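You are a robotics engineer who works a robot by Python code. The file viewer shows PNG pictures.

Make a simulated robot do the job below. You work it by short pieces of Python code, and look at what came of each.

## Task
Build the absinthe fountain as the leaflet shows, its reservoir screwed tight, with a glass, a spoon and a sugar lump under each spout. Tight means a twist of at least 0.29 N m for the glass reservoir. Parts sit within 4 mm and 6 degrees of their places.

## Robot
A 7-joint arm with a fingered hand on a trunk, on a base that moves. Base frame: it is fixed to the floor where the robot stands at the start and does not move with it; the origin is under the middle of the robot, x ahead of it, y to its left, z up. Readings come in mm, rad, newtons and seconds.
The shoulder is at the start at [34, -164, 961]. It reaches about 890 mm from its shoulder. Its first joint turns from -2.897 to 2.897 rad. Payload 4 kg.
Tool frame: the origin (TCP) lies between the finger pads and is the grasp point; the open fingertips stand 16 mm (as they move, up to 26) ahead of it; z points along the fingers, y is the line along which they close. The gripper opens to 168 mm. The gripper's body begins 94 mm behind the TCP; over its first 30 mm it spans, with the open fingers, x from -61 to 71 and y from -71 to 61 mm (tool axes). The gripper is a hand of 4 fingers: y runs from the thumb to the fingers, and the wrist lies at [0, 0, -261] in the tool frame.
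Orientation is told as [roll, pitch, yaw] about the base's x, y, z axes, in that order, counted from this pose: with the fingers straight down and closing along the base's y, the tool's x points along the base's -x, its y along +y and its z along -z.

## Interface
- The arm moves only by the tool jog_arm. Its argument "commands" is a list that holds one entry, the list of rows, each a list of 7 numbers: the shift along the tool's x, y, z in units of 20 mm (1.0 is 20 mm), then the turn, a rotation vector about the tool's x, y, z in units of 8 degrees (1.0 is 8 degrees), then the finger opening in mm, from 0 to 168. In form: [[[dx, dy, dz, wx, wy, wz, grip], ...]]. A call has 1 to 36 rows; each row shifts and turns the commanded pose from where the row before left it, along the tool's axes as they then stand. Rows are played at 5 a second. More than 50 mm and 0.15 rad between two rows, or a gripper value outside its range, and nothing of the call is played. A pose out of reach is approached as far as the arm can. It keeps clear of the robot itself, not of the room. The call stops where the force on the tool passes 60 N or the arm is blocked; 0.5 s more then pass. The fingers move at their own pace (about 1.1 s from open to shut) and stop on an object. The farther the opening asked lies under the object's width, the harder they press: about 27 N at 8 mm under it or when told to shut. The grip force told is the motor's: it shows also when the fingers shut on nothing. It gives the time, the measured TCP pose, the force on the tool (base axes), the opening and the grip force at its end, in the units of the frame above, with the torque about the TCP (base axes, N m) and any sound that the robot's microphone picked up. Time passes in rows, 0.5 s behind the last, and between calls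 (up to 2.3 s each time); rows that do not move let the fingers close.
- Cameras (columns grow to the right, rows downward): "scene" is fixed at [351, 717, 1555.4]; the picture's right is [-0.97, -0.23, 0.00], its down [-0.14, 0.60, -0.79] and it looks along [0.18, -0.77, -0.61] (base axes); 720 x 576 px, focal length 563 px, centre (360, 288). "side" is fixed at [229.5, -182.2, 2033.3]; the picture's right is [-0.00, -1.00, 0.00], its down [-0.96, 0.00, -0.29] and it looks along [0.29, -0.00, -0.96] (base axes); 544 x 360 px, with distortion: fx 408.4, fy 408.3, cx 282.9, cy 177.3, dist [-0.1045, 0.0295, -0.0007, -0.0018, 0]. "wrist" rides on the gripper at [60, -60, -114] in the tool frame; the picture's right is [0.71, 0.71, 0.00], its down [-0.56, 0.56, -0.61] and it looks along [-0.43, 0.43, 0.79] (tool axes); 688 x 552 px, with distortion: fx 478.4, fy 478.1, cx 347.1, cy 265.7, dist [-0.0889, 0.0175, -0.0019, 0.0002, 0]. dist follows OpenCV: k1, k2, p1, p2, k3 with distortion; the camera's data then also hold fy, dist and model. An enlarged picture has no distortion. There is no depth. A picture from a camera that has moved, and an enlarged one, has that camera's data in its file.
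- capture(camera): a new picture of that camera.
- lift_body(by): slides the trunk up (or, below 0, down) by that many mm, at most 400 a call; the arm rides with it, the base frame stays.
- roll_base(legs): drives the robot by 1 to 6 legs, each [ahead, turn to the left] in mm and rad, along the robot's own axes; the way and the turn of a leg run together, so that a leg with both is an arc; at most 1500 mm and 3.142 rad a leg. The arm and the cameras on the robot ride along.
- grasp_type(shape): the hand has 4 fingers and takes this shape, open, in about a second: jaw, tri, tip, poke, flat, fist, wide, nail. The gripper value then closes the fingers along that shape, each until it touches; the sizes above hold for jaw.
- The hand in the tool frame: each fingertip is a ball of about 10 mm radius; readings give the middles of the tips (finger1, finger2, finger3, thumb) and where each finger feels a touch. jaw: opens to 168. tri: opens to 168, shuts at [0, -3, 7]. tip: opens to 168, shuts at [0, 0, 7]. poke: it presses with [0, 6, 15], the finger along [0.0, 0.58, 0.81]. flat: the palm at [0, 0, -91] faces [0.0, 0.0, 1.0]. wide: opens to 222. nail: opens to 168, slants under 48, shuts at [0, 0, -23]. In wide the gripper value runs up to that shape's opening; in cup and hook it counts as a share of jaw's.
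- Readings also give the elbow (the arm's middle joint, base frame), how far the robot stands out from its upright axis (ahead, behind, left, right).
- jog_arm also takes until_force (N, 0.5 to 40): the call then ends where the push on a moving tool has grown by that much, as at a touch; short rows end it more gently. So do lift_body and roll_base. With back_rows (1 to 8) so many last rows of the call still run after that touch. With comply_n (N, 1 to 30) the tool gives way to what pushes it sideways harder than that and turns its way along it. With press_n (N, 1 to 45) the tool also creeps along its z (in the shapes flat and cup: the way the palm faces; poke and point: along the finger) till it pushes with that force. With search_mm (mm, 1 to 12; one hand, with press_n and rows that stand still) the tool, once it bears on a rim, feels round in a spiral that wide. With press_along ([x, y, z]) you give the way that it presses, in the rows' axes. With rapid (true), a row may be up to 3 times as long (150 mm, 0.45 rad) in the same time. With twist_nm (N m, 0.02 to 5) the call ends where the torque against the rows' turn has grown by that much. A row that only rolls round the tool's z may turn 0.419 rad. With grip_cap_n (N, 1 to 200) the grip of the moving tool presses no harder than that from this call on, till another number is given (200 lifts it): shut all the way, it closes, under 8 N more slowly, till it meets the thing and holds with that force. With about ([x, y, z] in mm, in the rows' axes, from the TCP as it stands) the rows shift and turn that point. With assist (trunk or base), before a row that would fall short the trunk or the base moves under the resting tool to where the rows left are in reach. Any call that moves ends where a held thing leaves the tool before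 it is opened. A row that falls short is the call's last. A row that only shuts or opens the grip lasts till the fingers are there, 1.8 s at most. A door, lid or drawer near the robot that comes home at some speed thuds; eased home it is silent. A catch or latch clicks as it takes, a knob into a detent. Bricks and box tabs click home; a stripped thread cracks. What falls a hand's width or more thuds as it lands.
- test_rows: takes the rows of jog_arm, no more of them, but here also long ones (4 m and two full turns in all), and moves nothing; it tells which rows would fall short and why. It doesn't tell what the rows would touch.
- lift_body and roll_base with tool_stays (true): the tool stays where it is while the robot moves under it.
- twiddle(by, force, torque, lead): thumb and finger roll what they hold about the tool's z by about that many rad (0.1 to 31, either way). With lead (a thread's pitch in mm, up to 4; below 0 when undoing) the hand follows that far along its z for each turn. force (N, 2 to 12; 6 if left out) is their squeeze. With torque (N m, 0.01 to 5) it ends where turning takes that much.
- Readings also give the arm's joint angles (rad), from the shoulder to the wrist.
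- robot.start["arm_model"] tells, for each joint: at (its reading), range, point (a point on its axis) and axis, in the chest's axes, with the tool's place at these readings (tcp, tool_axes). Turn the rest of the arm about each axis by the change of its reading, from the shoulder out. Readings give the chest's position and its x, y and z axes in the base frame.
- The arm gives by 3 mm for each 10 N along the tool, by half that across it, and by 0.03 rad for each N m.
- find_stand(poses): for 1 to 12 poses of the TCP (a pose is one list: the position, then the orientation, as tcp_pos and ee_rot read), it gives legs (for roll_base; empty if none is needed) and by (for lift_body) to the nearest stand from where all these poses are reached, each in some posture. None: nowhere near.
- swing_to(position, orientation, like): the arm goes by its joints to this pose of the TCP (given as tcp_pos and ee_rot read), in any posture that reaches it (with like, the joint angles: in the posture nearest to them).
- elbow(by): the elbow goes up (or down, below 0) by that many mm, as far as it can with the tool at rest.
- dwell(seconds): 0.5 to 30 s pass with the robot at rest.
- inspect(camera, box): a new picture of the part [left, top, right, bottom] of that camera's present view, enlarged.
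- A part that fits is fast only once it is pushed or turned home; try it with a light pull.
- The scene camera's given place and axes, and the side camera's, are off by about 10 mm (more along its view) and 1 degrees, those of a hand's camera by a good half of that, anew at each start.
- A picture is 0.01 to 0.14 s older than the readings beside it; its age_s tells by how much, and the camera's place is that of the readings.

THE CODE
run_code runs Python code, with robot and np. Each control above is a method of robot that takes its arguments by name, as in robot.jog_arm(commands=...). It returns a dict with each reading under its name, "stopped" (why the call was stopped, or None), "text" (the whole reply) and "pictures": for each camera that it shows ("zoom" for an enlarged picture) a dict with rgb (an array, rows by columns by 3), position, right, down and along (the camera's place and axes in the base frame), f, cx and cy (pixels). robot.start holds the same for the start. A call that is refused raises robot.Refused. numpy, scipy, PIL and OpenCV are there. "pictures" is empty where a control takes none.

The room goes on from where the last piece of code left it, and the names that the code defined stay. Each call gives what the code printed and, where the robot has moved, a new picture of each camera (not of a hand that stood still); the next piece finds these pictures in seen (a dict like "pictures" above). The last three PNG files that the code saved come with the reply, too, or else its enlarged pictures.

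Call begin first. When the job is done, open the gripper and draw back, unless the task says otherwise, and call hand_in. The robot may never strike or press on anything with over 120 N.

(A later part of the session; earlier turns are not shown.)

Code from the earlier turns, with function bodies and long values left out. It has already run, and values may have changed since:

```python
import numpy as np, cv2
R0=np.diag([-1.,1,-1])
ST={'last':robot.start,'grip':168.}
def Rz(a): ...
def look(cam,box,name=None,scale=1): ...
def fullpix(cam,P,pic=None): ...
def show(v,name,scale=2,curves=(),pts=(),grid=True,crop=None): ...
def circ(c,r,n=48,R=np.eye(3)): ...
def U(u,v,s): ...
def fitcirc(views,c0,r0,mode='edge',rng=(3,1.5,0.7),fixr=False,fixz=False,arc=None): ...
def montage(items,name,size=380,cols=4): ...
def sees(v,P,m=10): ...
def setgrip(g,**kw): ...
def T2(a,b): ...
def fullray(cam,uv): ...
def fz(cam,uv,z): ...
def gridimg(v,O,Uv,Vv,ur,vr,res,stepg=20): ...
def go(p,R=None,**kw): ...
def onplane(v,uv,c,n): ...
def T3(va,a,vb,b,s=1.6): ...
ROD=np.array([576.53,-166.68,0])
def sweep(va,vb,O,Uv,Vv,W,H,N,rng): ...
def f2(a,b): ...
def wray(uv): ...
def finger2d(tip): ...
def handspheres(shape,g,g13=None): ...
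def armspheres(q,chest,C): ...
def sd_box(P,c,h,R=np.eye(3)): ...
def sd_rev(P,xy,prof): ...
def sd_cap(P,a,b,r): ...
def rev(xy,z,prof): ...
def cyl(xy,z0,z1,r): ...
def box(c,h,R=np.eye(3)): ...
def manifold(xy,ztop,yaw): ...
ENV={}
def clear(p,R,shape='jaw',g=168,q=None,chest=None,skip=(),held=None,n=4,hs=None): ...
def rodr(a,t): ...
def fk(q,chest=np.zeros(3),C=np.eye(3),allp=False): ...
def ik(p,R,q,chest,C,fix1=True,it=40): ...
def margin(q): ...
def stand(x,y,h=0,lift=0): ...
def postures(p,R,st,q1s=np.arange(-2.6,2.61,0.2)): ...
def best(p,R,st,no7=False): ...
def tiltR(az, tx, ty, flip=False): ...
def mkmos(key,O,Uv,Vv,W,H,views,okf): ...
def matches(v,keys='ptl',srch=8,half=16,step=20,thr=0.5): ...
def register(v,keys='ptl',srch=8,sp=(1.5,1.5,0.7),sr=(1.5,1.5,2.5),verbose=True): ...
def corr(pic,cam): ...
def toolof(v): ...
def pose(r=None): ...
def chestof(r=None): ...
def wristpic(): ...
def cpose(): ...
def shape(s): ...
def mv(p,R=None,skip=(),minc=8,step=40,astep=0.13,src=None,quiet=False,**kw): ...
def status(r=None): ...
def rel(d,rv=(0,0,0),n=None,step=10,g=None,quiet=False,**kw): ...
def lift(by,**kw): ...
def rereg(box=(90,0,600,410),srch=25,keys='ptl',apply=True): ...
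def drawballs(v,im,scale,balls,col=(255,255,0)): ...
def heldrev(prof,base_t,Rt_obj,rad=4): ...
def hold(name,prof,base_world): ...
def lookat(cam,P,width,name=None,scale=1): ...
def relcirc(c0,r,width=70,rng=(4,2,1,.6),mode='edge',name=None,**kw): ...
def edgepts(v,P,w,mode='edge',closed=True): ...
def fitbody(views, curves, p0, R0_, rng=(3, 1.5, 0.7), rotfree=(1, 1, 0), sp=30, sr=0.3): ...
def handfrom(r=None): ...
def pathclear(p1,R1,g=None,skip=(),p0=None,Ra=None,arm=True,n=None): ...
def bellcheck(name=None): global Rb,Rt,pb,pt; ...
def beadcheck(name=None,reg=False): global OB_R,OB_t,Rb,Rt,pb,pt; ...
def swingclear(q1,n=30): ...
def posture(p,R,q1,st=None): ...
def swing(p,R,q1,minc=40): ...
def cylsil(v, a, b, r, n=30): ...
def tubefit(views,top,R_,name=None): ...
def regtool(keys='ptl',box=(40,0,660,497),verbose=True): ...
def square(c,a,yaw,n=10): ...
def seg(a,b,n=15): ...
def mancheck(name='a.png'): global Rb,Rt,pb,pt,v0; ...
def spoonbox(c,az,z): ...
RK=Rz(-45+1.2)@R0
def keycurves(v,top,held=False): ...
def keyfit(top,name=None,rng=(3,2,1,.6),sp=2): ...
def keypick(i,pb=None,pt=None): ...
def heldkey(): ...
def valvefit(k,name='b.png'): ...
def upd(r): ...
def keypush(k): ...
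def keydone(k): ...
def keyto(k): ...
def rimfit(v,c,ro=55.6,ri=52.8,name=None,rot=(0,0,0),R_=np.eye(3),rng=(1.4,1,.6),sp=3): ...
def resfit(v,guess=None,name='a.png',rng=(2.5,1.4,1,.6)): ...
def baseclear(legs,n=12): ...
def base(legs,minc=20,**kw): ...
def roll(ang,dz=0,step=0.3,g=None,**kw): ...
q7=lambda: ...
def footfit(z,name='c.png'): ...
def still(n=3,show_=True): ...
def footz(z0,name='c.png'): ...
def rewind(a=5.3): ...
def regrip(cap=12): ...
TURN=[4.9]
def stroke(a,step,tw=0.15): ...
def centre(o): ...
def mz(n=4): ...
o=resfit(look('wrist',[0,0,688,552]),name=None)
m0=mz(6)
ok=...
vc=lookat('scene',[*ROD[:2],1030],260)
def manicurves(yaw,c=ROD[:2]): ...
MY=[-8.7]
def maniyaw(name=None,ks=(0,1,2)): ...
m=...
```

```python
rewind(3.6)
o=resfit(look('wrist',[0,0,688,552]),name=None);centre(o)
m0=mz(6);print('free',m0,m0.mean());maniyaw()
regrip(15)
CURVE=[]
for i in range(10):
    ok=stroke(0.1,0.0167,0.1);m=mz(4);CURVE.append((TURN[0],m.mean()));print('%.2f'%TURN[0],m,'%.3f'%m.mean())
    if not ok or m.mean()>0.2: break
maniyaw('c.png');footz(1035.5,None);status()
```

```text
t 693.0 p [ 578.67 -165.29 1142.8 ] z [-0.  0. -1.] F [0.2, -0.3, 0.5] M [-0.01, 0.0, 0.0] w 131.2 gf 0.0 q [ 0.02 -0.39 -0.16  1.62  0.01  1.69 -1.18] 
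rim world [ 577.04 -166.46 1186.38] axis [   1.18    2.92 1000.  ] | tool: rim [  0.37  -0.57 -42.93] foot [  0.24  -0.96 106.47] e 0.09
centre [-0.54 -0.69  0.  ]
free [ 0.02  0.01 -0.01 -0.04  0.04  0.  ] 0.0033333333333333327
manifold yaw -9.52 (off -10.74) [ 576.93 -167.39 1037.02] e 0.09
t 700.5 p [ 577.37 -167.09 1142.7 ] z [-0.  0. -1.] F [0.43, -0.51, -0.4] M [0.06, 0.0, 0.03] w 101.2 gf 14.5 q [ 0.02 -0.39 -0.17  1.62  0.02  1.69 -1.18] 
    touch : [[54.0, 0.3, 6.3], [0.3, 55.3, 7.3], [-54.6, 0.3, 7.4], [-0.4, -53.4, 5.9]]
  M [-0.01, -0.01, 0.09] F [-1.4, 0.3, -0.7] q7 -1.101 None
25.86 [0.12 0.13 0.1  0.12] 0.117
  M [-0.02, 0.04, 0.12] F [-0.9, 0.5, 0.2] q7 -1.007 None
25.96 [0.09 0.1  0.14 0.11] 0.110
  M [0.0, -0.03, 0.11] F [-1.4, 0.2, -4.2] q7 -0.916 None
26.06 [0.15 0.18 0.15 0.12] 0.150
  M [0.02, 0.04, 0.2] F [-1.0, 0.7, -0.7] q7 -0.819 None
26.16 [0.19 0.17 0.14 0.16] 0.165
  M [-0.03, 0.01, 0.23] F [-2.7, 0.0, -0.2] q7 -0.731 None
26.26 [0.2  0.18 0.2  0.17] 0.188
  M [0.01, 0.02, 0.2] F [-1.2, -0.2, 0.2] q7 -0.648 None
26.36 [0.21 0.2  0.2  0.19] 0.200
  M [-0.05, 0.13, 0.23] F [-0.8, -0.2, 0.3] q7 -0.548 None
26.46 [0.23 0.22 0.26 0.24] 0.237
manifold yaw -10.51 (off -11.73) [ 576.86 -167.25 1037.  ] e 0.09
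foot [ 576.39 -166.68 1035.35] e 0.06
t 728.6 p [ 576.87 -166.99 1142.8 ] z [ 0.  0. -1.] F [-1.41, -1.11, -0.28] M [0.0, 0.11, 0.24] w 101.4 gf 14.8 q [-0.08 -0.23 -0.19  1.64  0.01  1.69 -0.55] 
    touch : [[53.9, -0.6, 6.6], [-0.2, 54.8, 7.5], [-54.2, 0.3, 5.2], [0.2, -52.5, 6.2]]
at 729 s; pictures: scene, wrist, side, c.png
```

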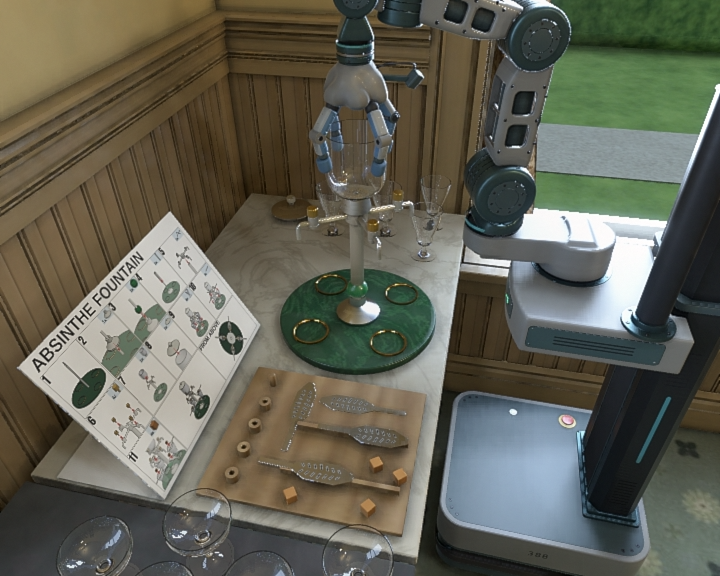

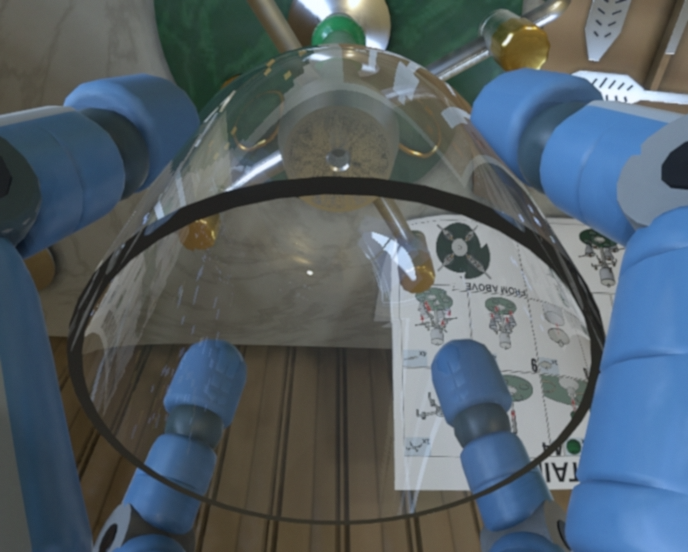

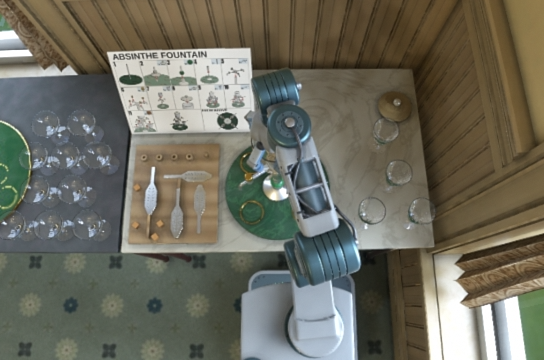

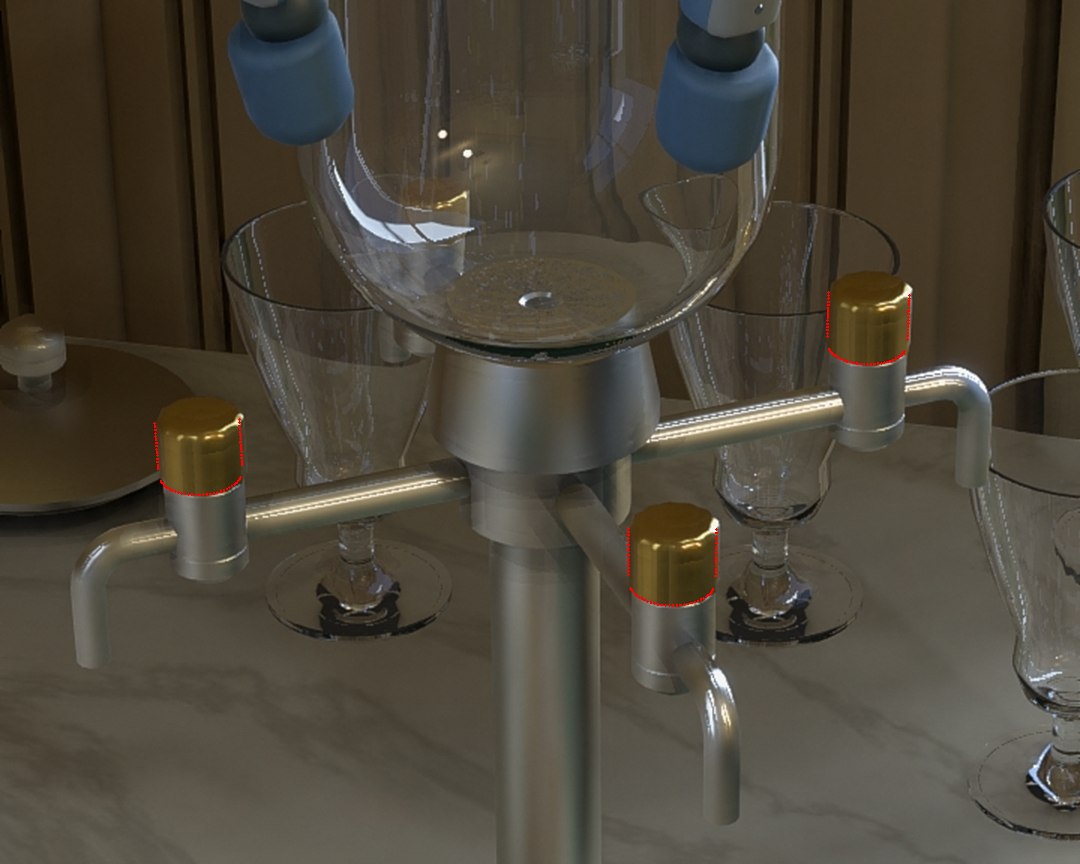

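```python
def turn(a,step=0.0125,n=6,tw=0.6):
    r=roll(a,dz=0,step=step*1.0001,twist_nm=tw);TURN[0]+=a
    if r['stopped']: print(r['stopped'])
    m=mz(n);print('%.2f'%TURN[0],'Mz %.3f'%m.mean(),'(first %.2f last %.2f)'%(r['moment'][2],m[-1]),end='  ');y=maniyaw();CURVE.append((TURN[0],m.mean(),y));return m.mean(),y
for i in range(5): turn(-0.06)
for i in range(5): turn(0.06)
```

```text
26.40 Mz -0.212 (first -0.18 last -0.18)  manifold yaw -9.31 (off -10.53) [ 576.83 -167.03 1037.14] e 0.09
26.34 Mz -0.203 (first -0.24 last -0.17)  manifold yaw -8.90 (off -10.12) [ 576.76 -166.92 1037.2 ] e 0.10
26.28 Mz -0.178 (first -0.22 last -0.17)  manifold yaw -8.58 (off -9.80) [ 576.75 -166.89 1037.24] e 0.09
26.22 Mz -0.143 (first -0.21 last -0.13)  manifold yaw -8.26 (off -9.48) [ 576.79 -166.91 1037.29] e 0.08
26.16 Mz -0.147 (first -0.16 last -0.15)  manifold yaw -8.00 (off -9.22) [ 576.77 -166.94 1037.24] e 0.09
26.22 Mz 0.187 (first 0.20 last 0.19)  manifold yaw -9.36 (off -10.58) [ 576.87 -167.06 1037.14] e 0.09
26.28 Mz 0.200 (first 0.19 last 0.21)  manifold yaw -9.52 (off -10.74) [ 576.94 -167.44 1036.88] e 0.09
26.34 Mz 0.220 (first 0.21 last 0.20)  manifold yaw -9.78 (off -11.00) [ 576.8  -167.02 1037.17] e 0.09
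26.40 Mz 0.220 (first 0.25 last 0.21)  manifold yaw -10.05 (off -11.27) [ 576.8 -166.9 1037.2] e 0.08
26.46 Mz 0.258 (first 0.27 last 0.22)  manifold yaw -10.31 (off -11.53) [ 576.9  -167.34 1036.97] e 0.08
at 775 s; pictures: scene, wrist, side, 954_zoom.png, 962_zoom.png, 970_zoom.png
```

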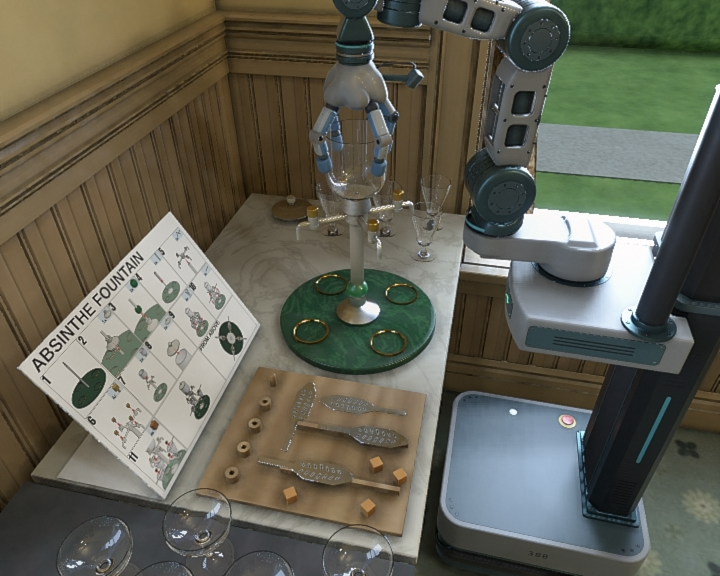

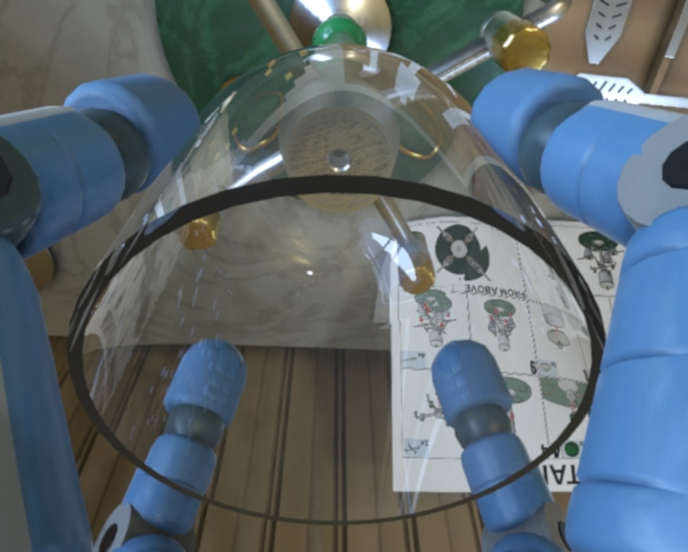

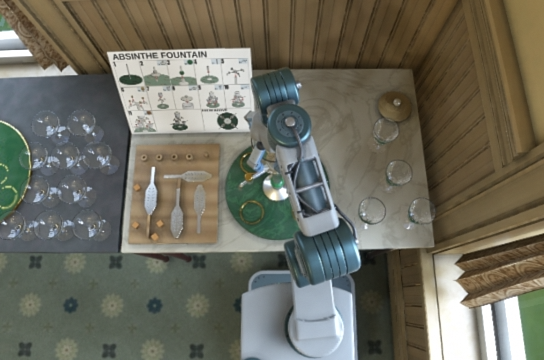

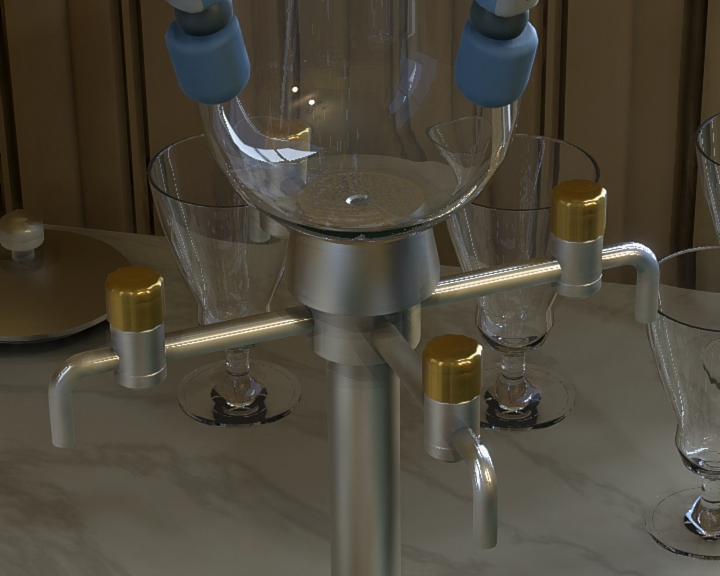

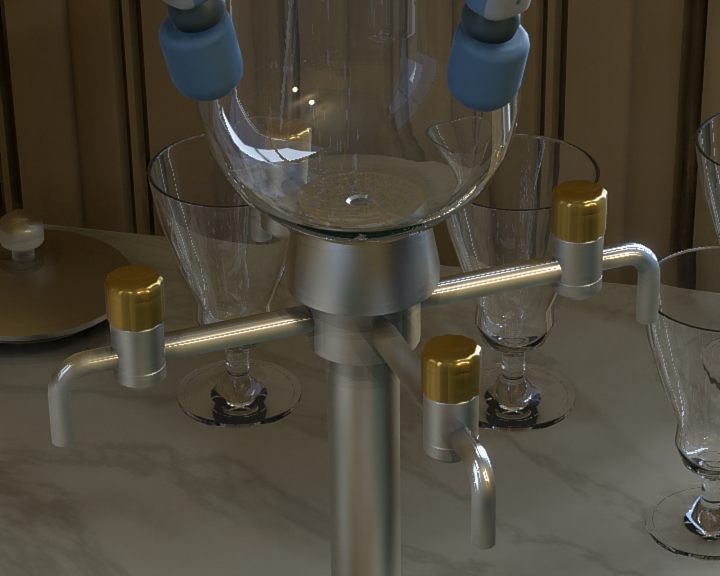

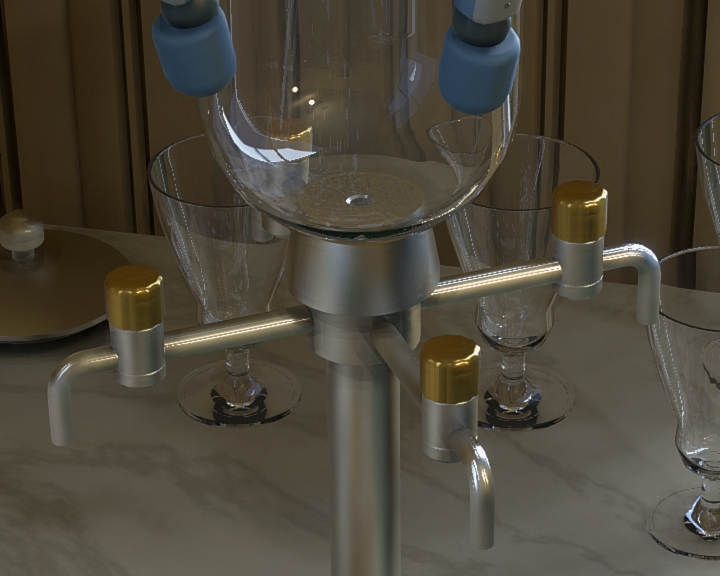

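```python
for i in range(4): turn(-0.15,step=0.03,n=3)
for i in range(7): turn(-0.1,step=0.025,n=3)
maniyaw('c.png')
```

```text
26.31 Mz -0.187 (first -0.16 last -0.19)  manifold yaw -9.07 (off -10.29) [ 576.72 -166.76 1037.32] e 0.09
26.16 Mz -0.143 (first -0.12 last -0.16)  manifold yaw -8.89 (off -10.11) [ 576.79 -167.03 1037.17] e 0.09
26.01 Mz -0.117 (first -0.11 last -0.13)  manifold yaw -8.80 (off -10.02) [ 576.81 -167.15 1037.14] e 0.08
25.86 Mz -0.100 (first -0.05 last -0.09)  manifold yaw -8.75 (off -9.97) [ 576.79 -167.03 1037.24] e 0.09
25.76 Mz -0.063 (first -0.09 last -0.03)  manifold yaw -8.74 (off -9.96) [ 576.78 -167.04 1037.22] e 0.09
25.66 Mz -0.020 (first -0.07 last -0.01)  manifold yaw -8.77 (off -9.99) [ 576.81 -167.03 1037.26] e 0.09
25.56 Mz -0.043 (first -0.02 last -0.03)  manifold yaw -8.77 (off -9.99) [ 576.79 -166.93 1037.31] e 0.10
25.46 Mz -0.063 (first -0.05 last -0.06)  manifold yaw -6.34 (off -7.56) [ 576.78 -167.31 1037.04] e 0.09
25.36 Mz -0.007 (first -0.01 last 0.01)  manifold yaw -2.51 (off -3.73) [ 576.84 -167.65 1036.89] e 0.08
25.26 Mz -0.043 (first -0.05 last -0.04)  manifold yaw 1.61 (off 0.39) [ 576.59 -166.95 1037.31] e 0.10
25.16 Mz -0.043 (first -0.06 last -0.05)  manifold yaw 1.98 (off 0.76) [ 576.69 -167.28 1037.1 ] e 0.12
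manifold yaw 1.97 (off 0.75) [ 576.64 -167.1  1037.2 ] e 0.12
at 807 s; pictures: scene, wrist, side, c.png
```

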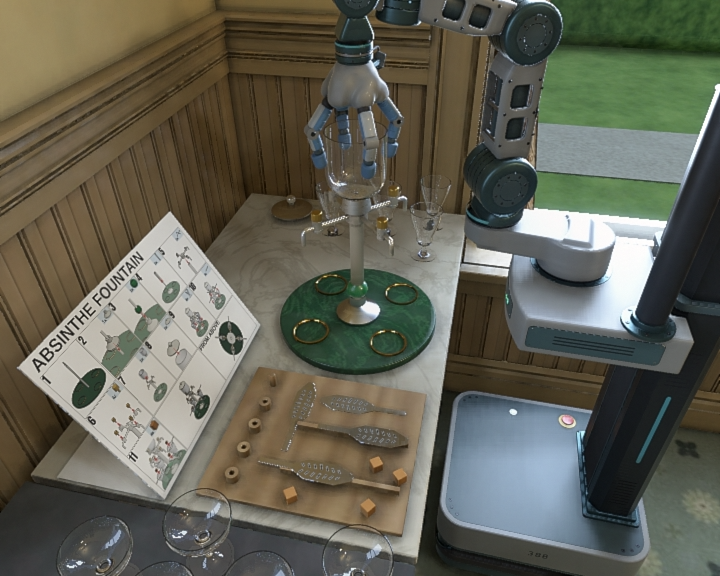

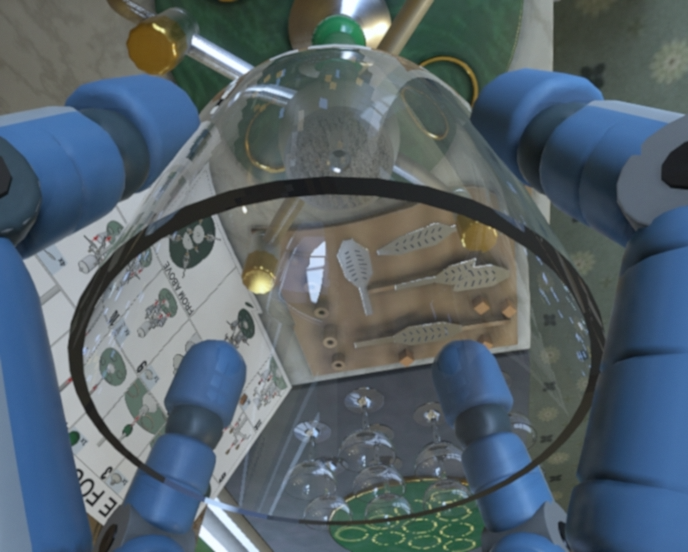

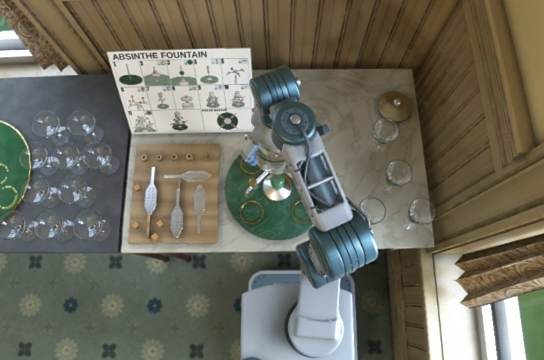

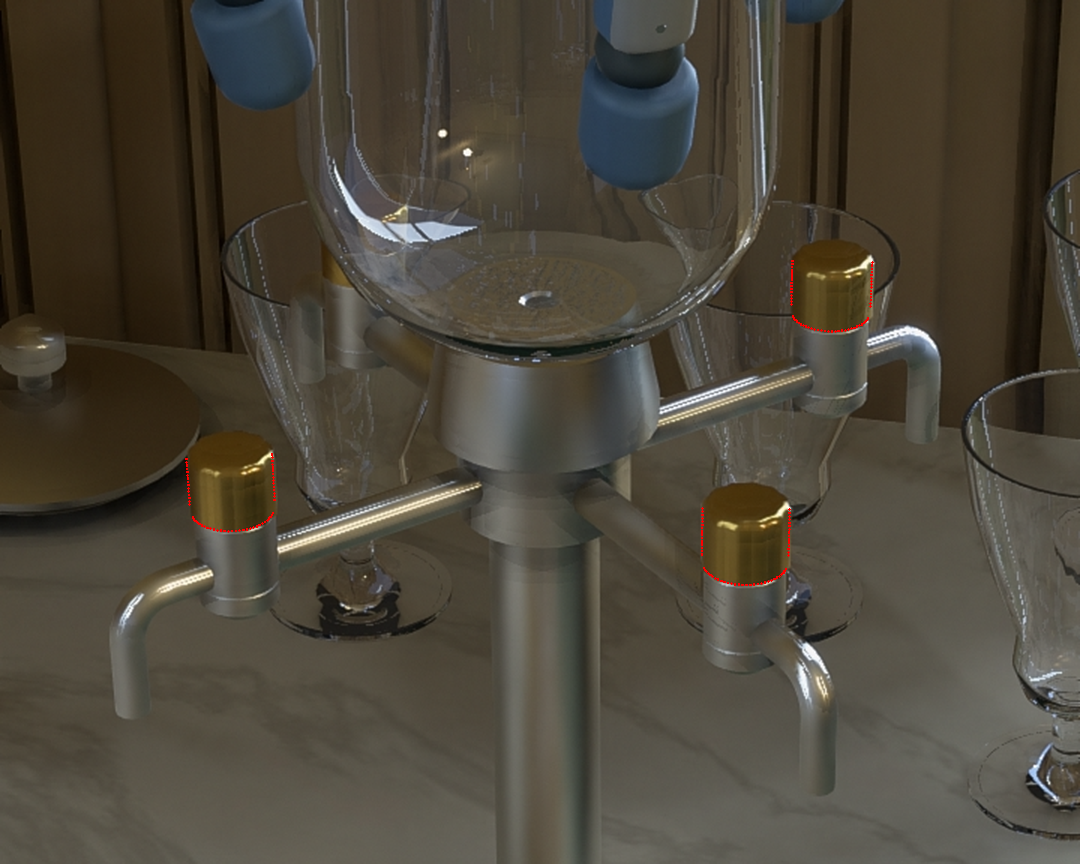

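```python
turn(-0.2,step=0.04,n=1)
setgrip(112);setgrip(134)
P_RES=[(0,0),(28,0),(28,4),(24,22),(42,30),(55,55),(56,149.5),(0,149.5)]
ENV['res']=rev(ROD[:2],1035.6,P_RES) if 0 else None
ENV.pop('res')
print(ENV.keys())
r=rel([0,0,62],step=10,until_force=4)
```

```text
24.96 Mz -0.010 (first -0.02 last -0.01)  manifold yaw 1.95 (off 0.73) [ 576.7  -167.36 1037.05] e 0.12
dict_keys(['table', 'table2', 'backwall', 'rightwall', 'leaflet', 'plate', 'rod', 'board', 'rail1', 'rail2', 'lid', 'glass1', 'glass2', 'glass3', 'key0', 'key1', 'key2', 'key3', 'cube0', 'cube1', 'cube2', 'cube3', 'bell', 'glass0', 'bead', 'peg', 'tube', 'manifold', 'spA', 'spB', 'spC', 'spD', 'coupe0', 'coupe1', 'coupe2', 'coupe3', 'coupe4', 'coupe5', 'coupe6', 'coupe7', 'coupe8', 'coupe9', 'vkey3', 'vkey0', 'vkey2', 'vkey1'])
t 814.8 p [ 577.67 -168.29 1204.5 ] z [-0.  0. -1.] F [-0.7, 0.2, -0.6] M [0.05, 0.03, 0.01] w 133.2 gf 0.1 q [ 0.1  -0.52 -0.06  1.28  0.01  1.92 -1.94]
at 815 s; pictures: scene, wrist, side, 1031_zoom.png
```

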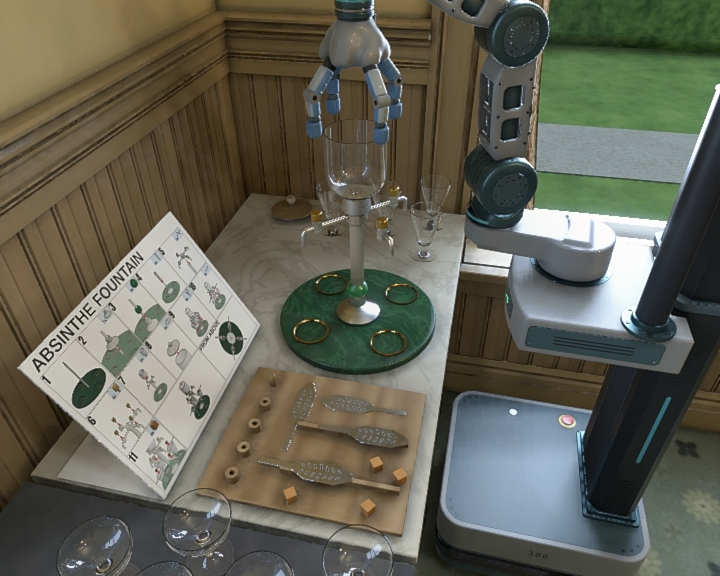

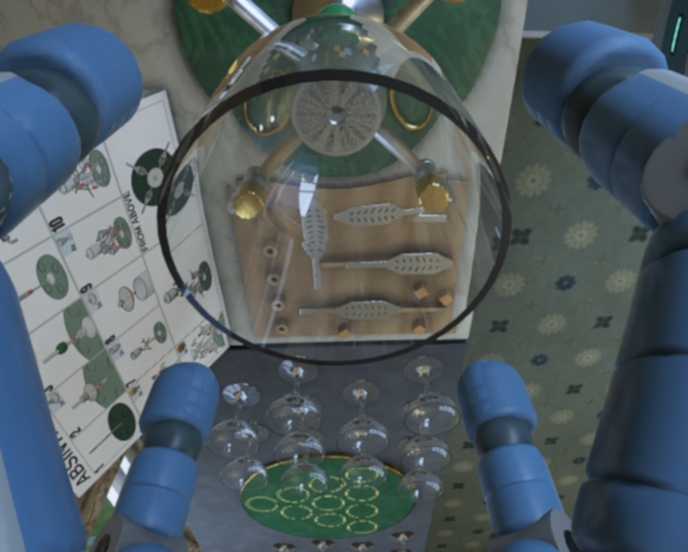

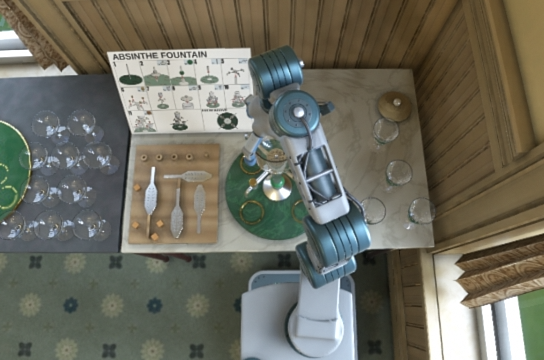

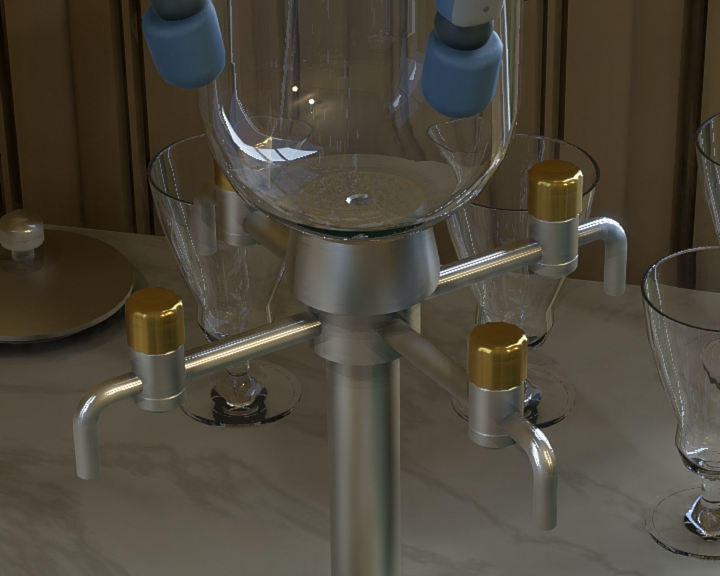

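```python
ENV['res']=rev(ROD[:2],1035.6,P_RES)
lift(34);status()
ch=chestof()
def E(az): return np.array([np.cos(np.radians(az)),np.sin(np.radians(az)),0])
for az in (47,137,227,317):
    for daz in (-12,3):
        a=az+daz;p=np.array([*ROD[:2],1010])+E(a)*(115+93.5);R=Rz(-43.8+(a-46.2+45)%90-45)@R0
        q,m=best(p,R,ch,True)
        print(az,daz,p,q,m,None if q is None else clear(p,R,g=168,q=q,chest=ch,skip=('manifold',),n=3))
```

```text
lift [-587.0, 3.0] None
t 815.8 p [ 578.67 -167.29 1239.3 ] z [-0.  0. -1.] F [-0.5, 0.7, -0.1] M [-0.01, 0.02, -0.06] w 133.3 gf 0.0 q [ 0.09 -0.5  -0.06  1.27  0.01  1.93 -1.94] 
47 -12 [ 747.32  -47.09 1010.  ] [-0.4   0.07  0.58  1.22 -0.    1.34 -0.27] 0.67 [(21.4, 'vkey0', 'thd'), (60.7, 'res', 'upper'), (60.8, 'leaflet', 'f2t')]
47 3 [ 710.55   -6.96 1010.  ] [-0.4  -0.04  0.5   1.35 -0.    1.29 -0.42] 0.71 [(18.1, 'vkey0', 'thd'), (69.6, 'res', 'thp'), (91.5, 'tube', 'tht')]
137 -12 [ 456.94    4.11 1010.  ] [ 0.4  -1.56  0.19  1.79 -0.    1.16  0.55] 0.78 [(23.0, 'vkey1', 'f3d'), (69.6, 'res', 'f3p'), (91.5, 'tube', 'f3t')]
137 3 [ 416.81  -32.66 1010.  ] [-2.    1.76  0.1   1.9  -0.    1.14 -0.63] 0.6 [(19.1, 'vkey1', 'f3d'), (69.6, 'res', 'f3p'), (91.5, 'tube', 'f3t')]
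227 -12 [ 405.74 -286.27 1010.  ] [ 1.4  -1.98 -0.19  2.22 -0.    1.11 -0.03] 0.35 [(23.0, 'vkey2', 'f2d'), (69.6, 'res', 'f2p'), (91.5, 'tube', 'f2t')]
227 3 [ 442.51 -326.4  1010.  ] [-1.    1.81 -0.11  2.14 -0.    1.11 -1.68] 0.42 [(18.0, 'vkey2', 'f2d'), (69.6, 'res', 'f2p'), (91.5, 'tube', 'f2t')]
317 -12 [ 696.12 -337.47 1010.  ] [ 0.2  -0.09  0.24  1.72 -0.    1.18 -0.72] 0.83 [(21.5, 'vkey3', 'f1d'), (69.6, 'res', 'f1p'), (91.5, 'tube', 'f1t')]
317 3 [ 736.25 -300.7  1010.  ] [ 0.    0.09  0.38  1.53 -0.    1.23 -0.96] 0.78 [(17.0, 'vkey3', 'f1d'), (69.6, 'res', 'f1p'), (91.5, 'tube', 'f1t')]
at 816 s; pictures: scene, wrist, side
```

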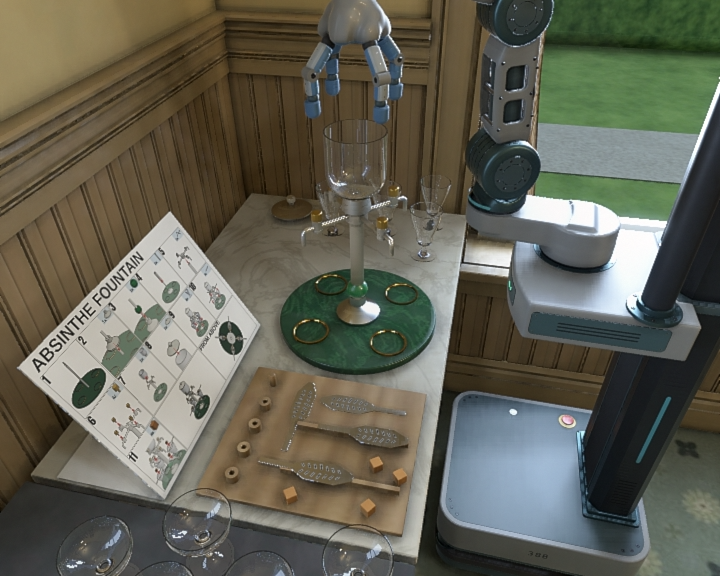

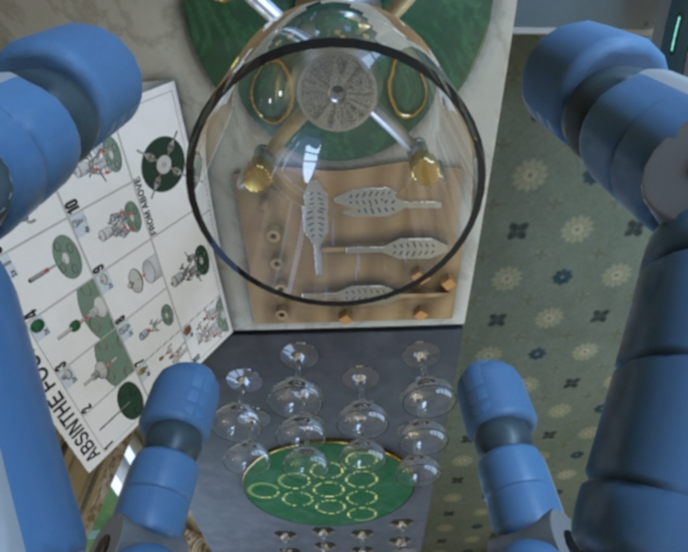

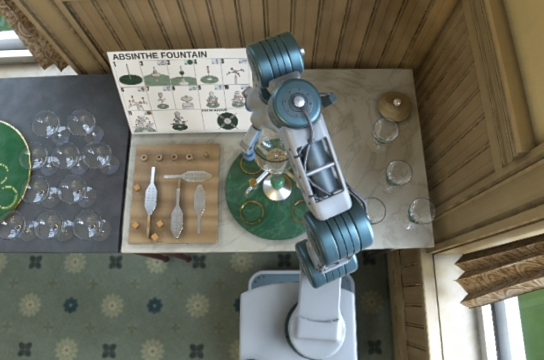

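```python
def pushpose(a,z=1010): return np.array([*ROD[:2],z])+E(a)*(116+93.5),Rz(-43.8+(a-316.2))@R0
mv([590,-345,1225],RK)
p,R=pushpose(304,1150)
mv([660,-360,1185],R)
mv(p+E(304)*10,R)
mv(p+E(304)*10-[0,0,70],R)
setgrip(168)
print(pathclear(*pushpose(304),skip=('manifold',)))
v=rereg(box=(40,0,660,497))
```

```text
t 818.7 p [ 588.19 -344.5  1224.2 ] z [ 0.01  0.01 -1.  ] F [-0.2, 0.5, 0.0] M [0.0, -0.04, -0.02] w 133.3 gf 0.0 q [ 0.24 -0.09 -0.11  1.38  0.02  1.87 -0.98] 
   clr [(28.3, 'res', 'f2t', 0.7), (113.0, 'manifold', 'link1', 0.05)]
t 819.8 p [ 661.17 -361.08 1183.8 ] z [-0.   -0.01 -1.  ] F [0.5, 0.3, -0.3] M [0.03, -0.01, 0.0] w 133.3 gf 0.1 q [ 0.21 -0.02  0.13  1.25 -0.04  1.76 -0.74] 
   clr [(62.7, 'res', 'f1t', 0.57), (119.8, 'manifold', 'link1', 1.0)]
t 820.7 p [ 698.59 -347.62 1152.3 ] z [-0.  0. -1.] F [-0.4, 0.0, -0.2] M [0.0, -0.01, -0.01] w 133.3 gf 0.0 q [ 0.18 -0.04  0.25  1.22  0.01  1.68 -0.75] 
   clr [(70.3, 'res', 'f1t', 0.2), (92.9, 'vkey3', 'f1t', 1.0)]
t 821.6 p [ 699.38 -349.82 1079.7 ] z [-0.  0. -1.] F [0.6, 0.6, -0.1] M [-0.02, 0.0, 0.0] w 133.3 gf 0.0 q [ 0.19 -0.04  0.22  1.5  -0.01  1.42 -0.73] 
   clr [(45.5, 'vkey3', 'f1t', 1.0), (51.2, 'manifold', 'f1t', 1.0)]
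[(20.3, 'vkey3', 'f1t', 0.67), (63.5, 'res', 'f1t', 0.17), (90.9, 'tube', 'f1t', 1.0), (97.9, 'rod', 'f1t', 1.0)]
reg [-0.13 -0.   -0.25  0.08  0.61  1.22] {'p': (2, 2), 't': (149, 201)} med 0.21
WC yaw mrad 0.2 shift at rod [-0.72  1.57  0.  ]
at 823 s; pictures: scene, wrist, side, 1047_zoom.png
```

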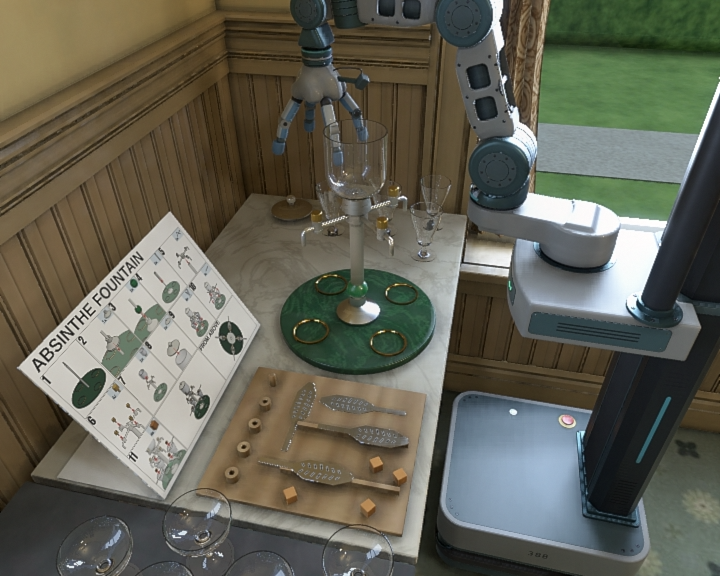

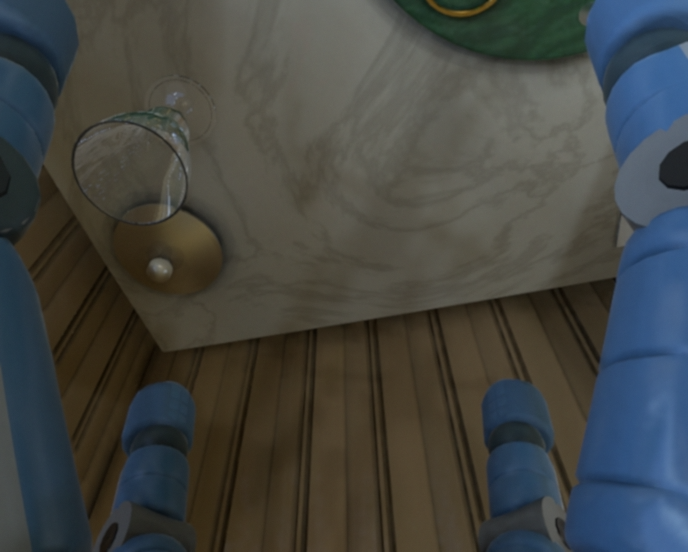

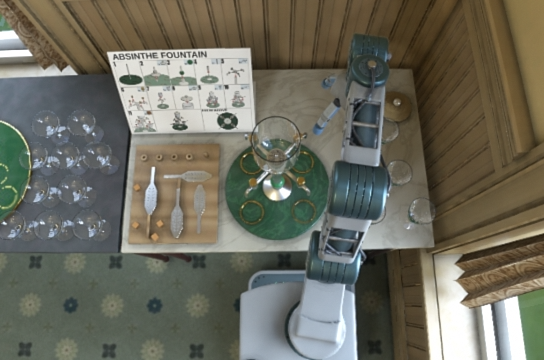

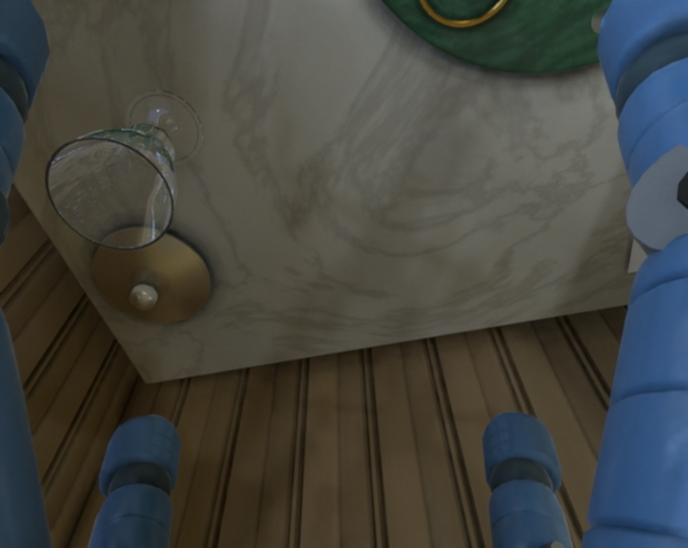

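```python
mv(*pushpose(304),skip=('manifold',),step=10,until_force=3)
maniyaw()
AZ=304
def sweep(da):
    global AZ
    p0,Ra=pushpose(AZ);p1,Rb=pushpose(AZ+da);AZ+=da
    r=rel(p1-p0,[0,0,np.radians(da)],n=max(2,int(abs(da)*2)),until_force=2,quiet=True);print(AZ,r['force'],r.get('touch'));return r
for da in (5,4,4):
    r=sweep(da);y=maniyaw('c.png')
    if r['stopped']: break
    MY[0]+=3 if y>2.5 else 0
vs=lookat('side',[*ROD[:2],1030],330,'b.png',1.5)
```

```text
t 825.8 p [ 693.62 -340.81 1008.5 ] z [ 0.  0. -1.] F [-0.6, 0.0, 0.2] M [0.0, 0.0, -0.01] w 167.5 gf 0.0 q [ 0.18 -0.04  0.23  1.74 -0.01  1.16 -0.71] 
   clr [(20.2, 'vkey3', 'f1t', 0.67), (63.3, 'res', 'f1t', 0.17)]
manifold yaw 1.98 (off 0.76) [ 576.43 -166.53 1037.53] e 0.16
309 [0.0, -0.2, 0.5] None
manifold yaw 1.99 (off 0.77) [ 576.52 -166.69 1037.45] e 0.14
313 [-0.4, -0.8, 0.0] None
manifold yaw 4.33 (off 3.11) [ 576.37 -165.58 1037.92] e 0.13
317 [0.3, -0.7, 0.2] None
manifold yaw 8.49 (off 7.27) [ 576.33 -166.22 1037.7 ] e 0.14
at 832 s; pictures: scene, wrist, side, c.png, b.png
```

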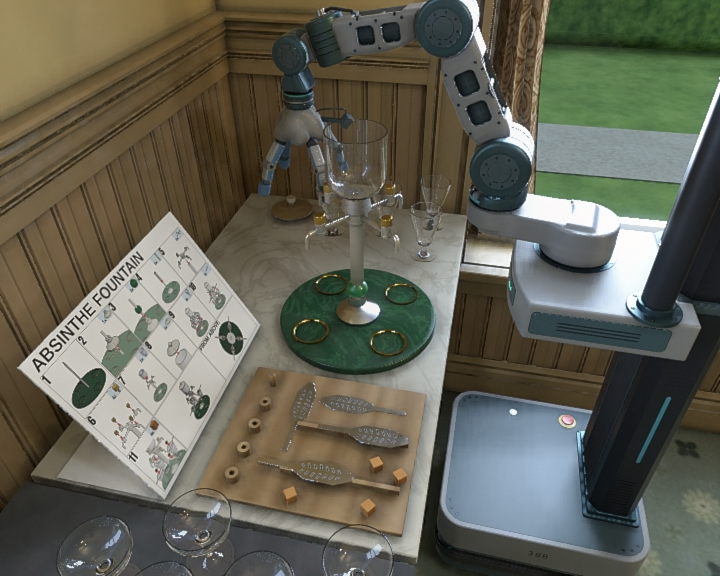

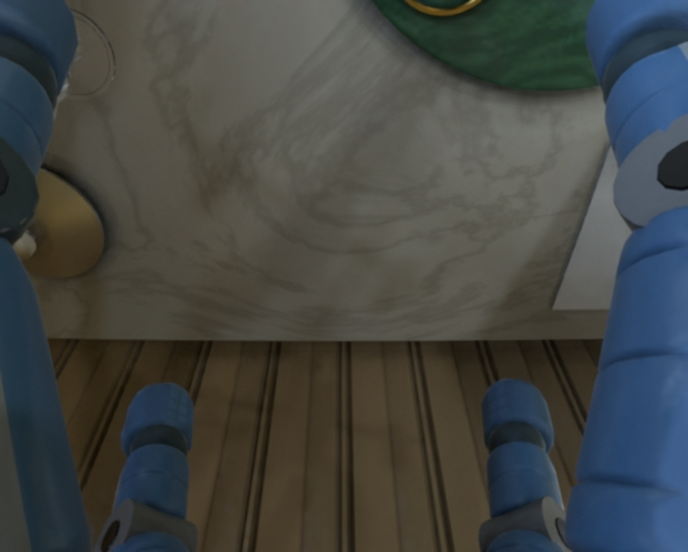

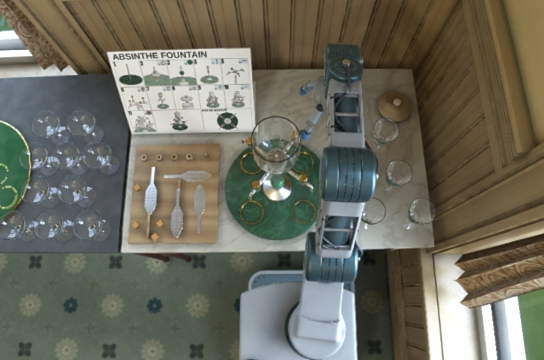

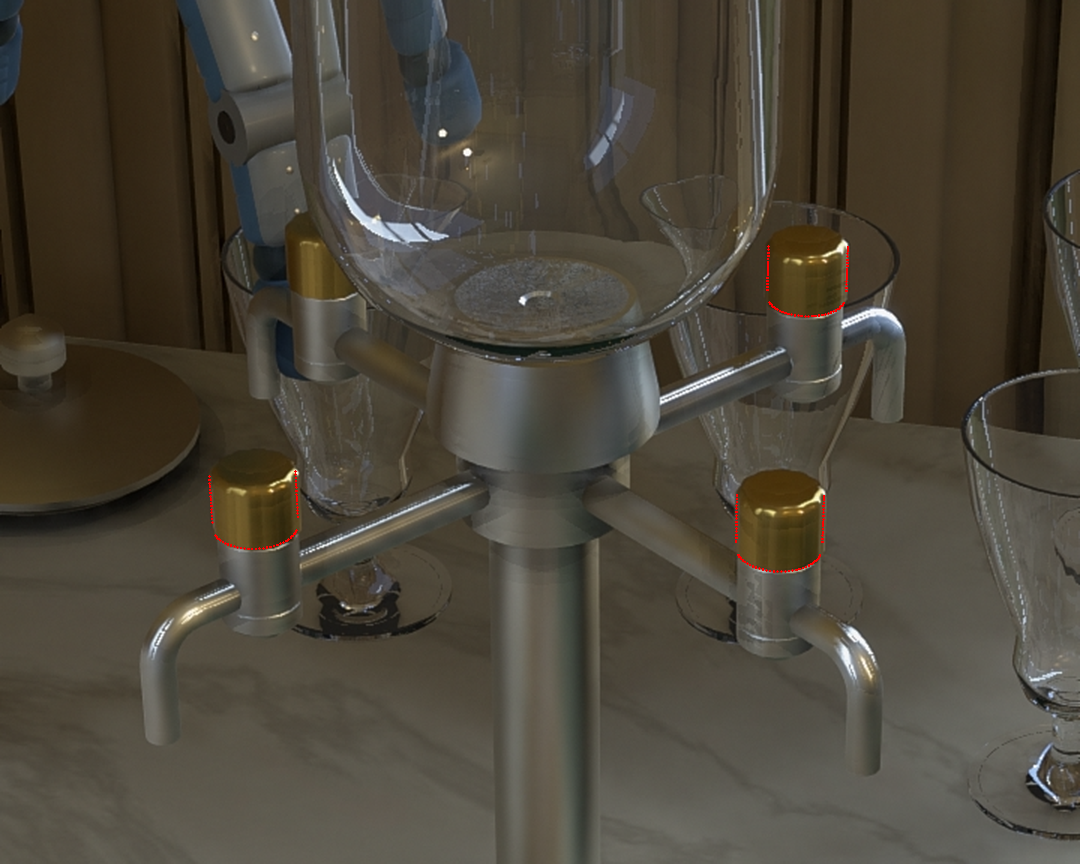

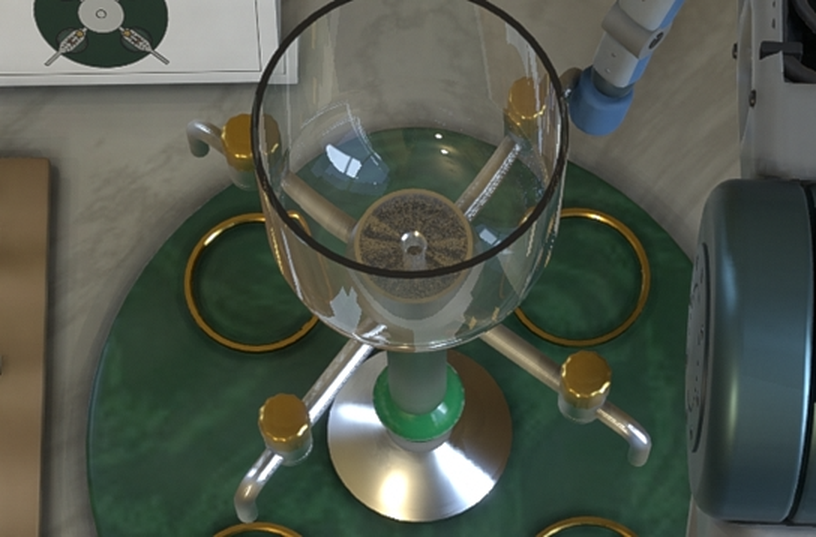

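```python
MY[0]=10.5
r=sweep(2.5);y=maniyaw()
if not r['stopped']:
    MY[0]+=1.5;r=sweep(min(2.5,13.2-y));y=maniyaw('c.png');still(3)
```

```text
319.5 [-0.1, 0.7, 0.2] None
manifold yaw 10.80 (off 9.58) [ 577.62 -169.63 1035.72] e 0.11
321.8968521993372 [-0.1, 0.0, 0.2] [[94.5, 9.4, 5.8], None, None, None]
manifold yaw 12.59 (off 11.37) [ 577.54 -169.33 1035.86] e 0.13
t 835.5 p [ 741.01 -295.6  1008.4 ] z [ 0.01 -0.   -1.  ] F [-0.31, -0.24, -0.24] M [0.0, -0.01, 0.03] w 167.5 gf 0.1 q [ 0.14 -0.12  0.39  1.51  0.01  1.23 -0.93] 
    touch : [[95.4, 8.4, 5.7], None, None, None]
at 836 s; pictures: scene, wrist, side, c.png
```

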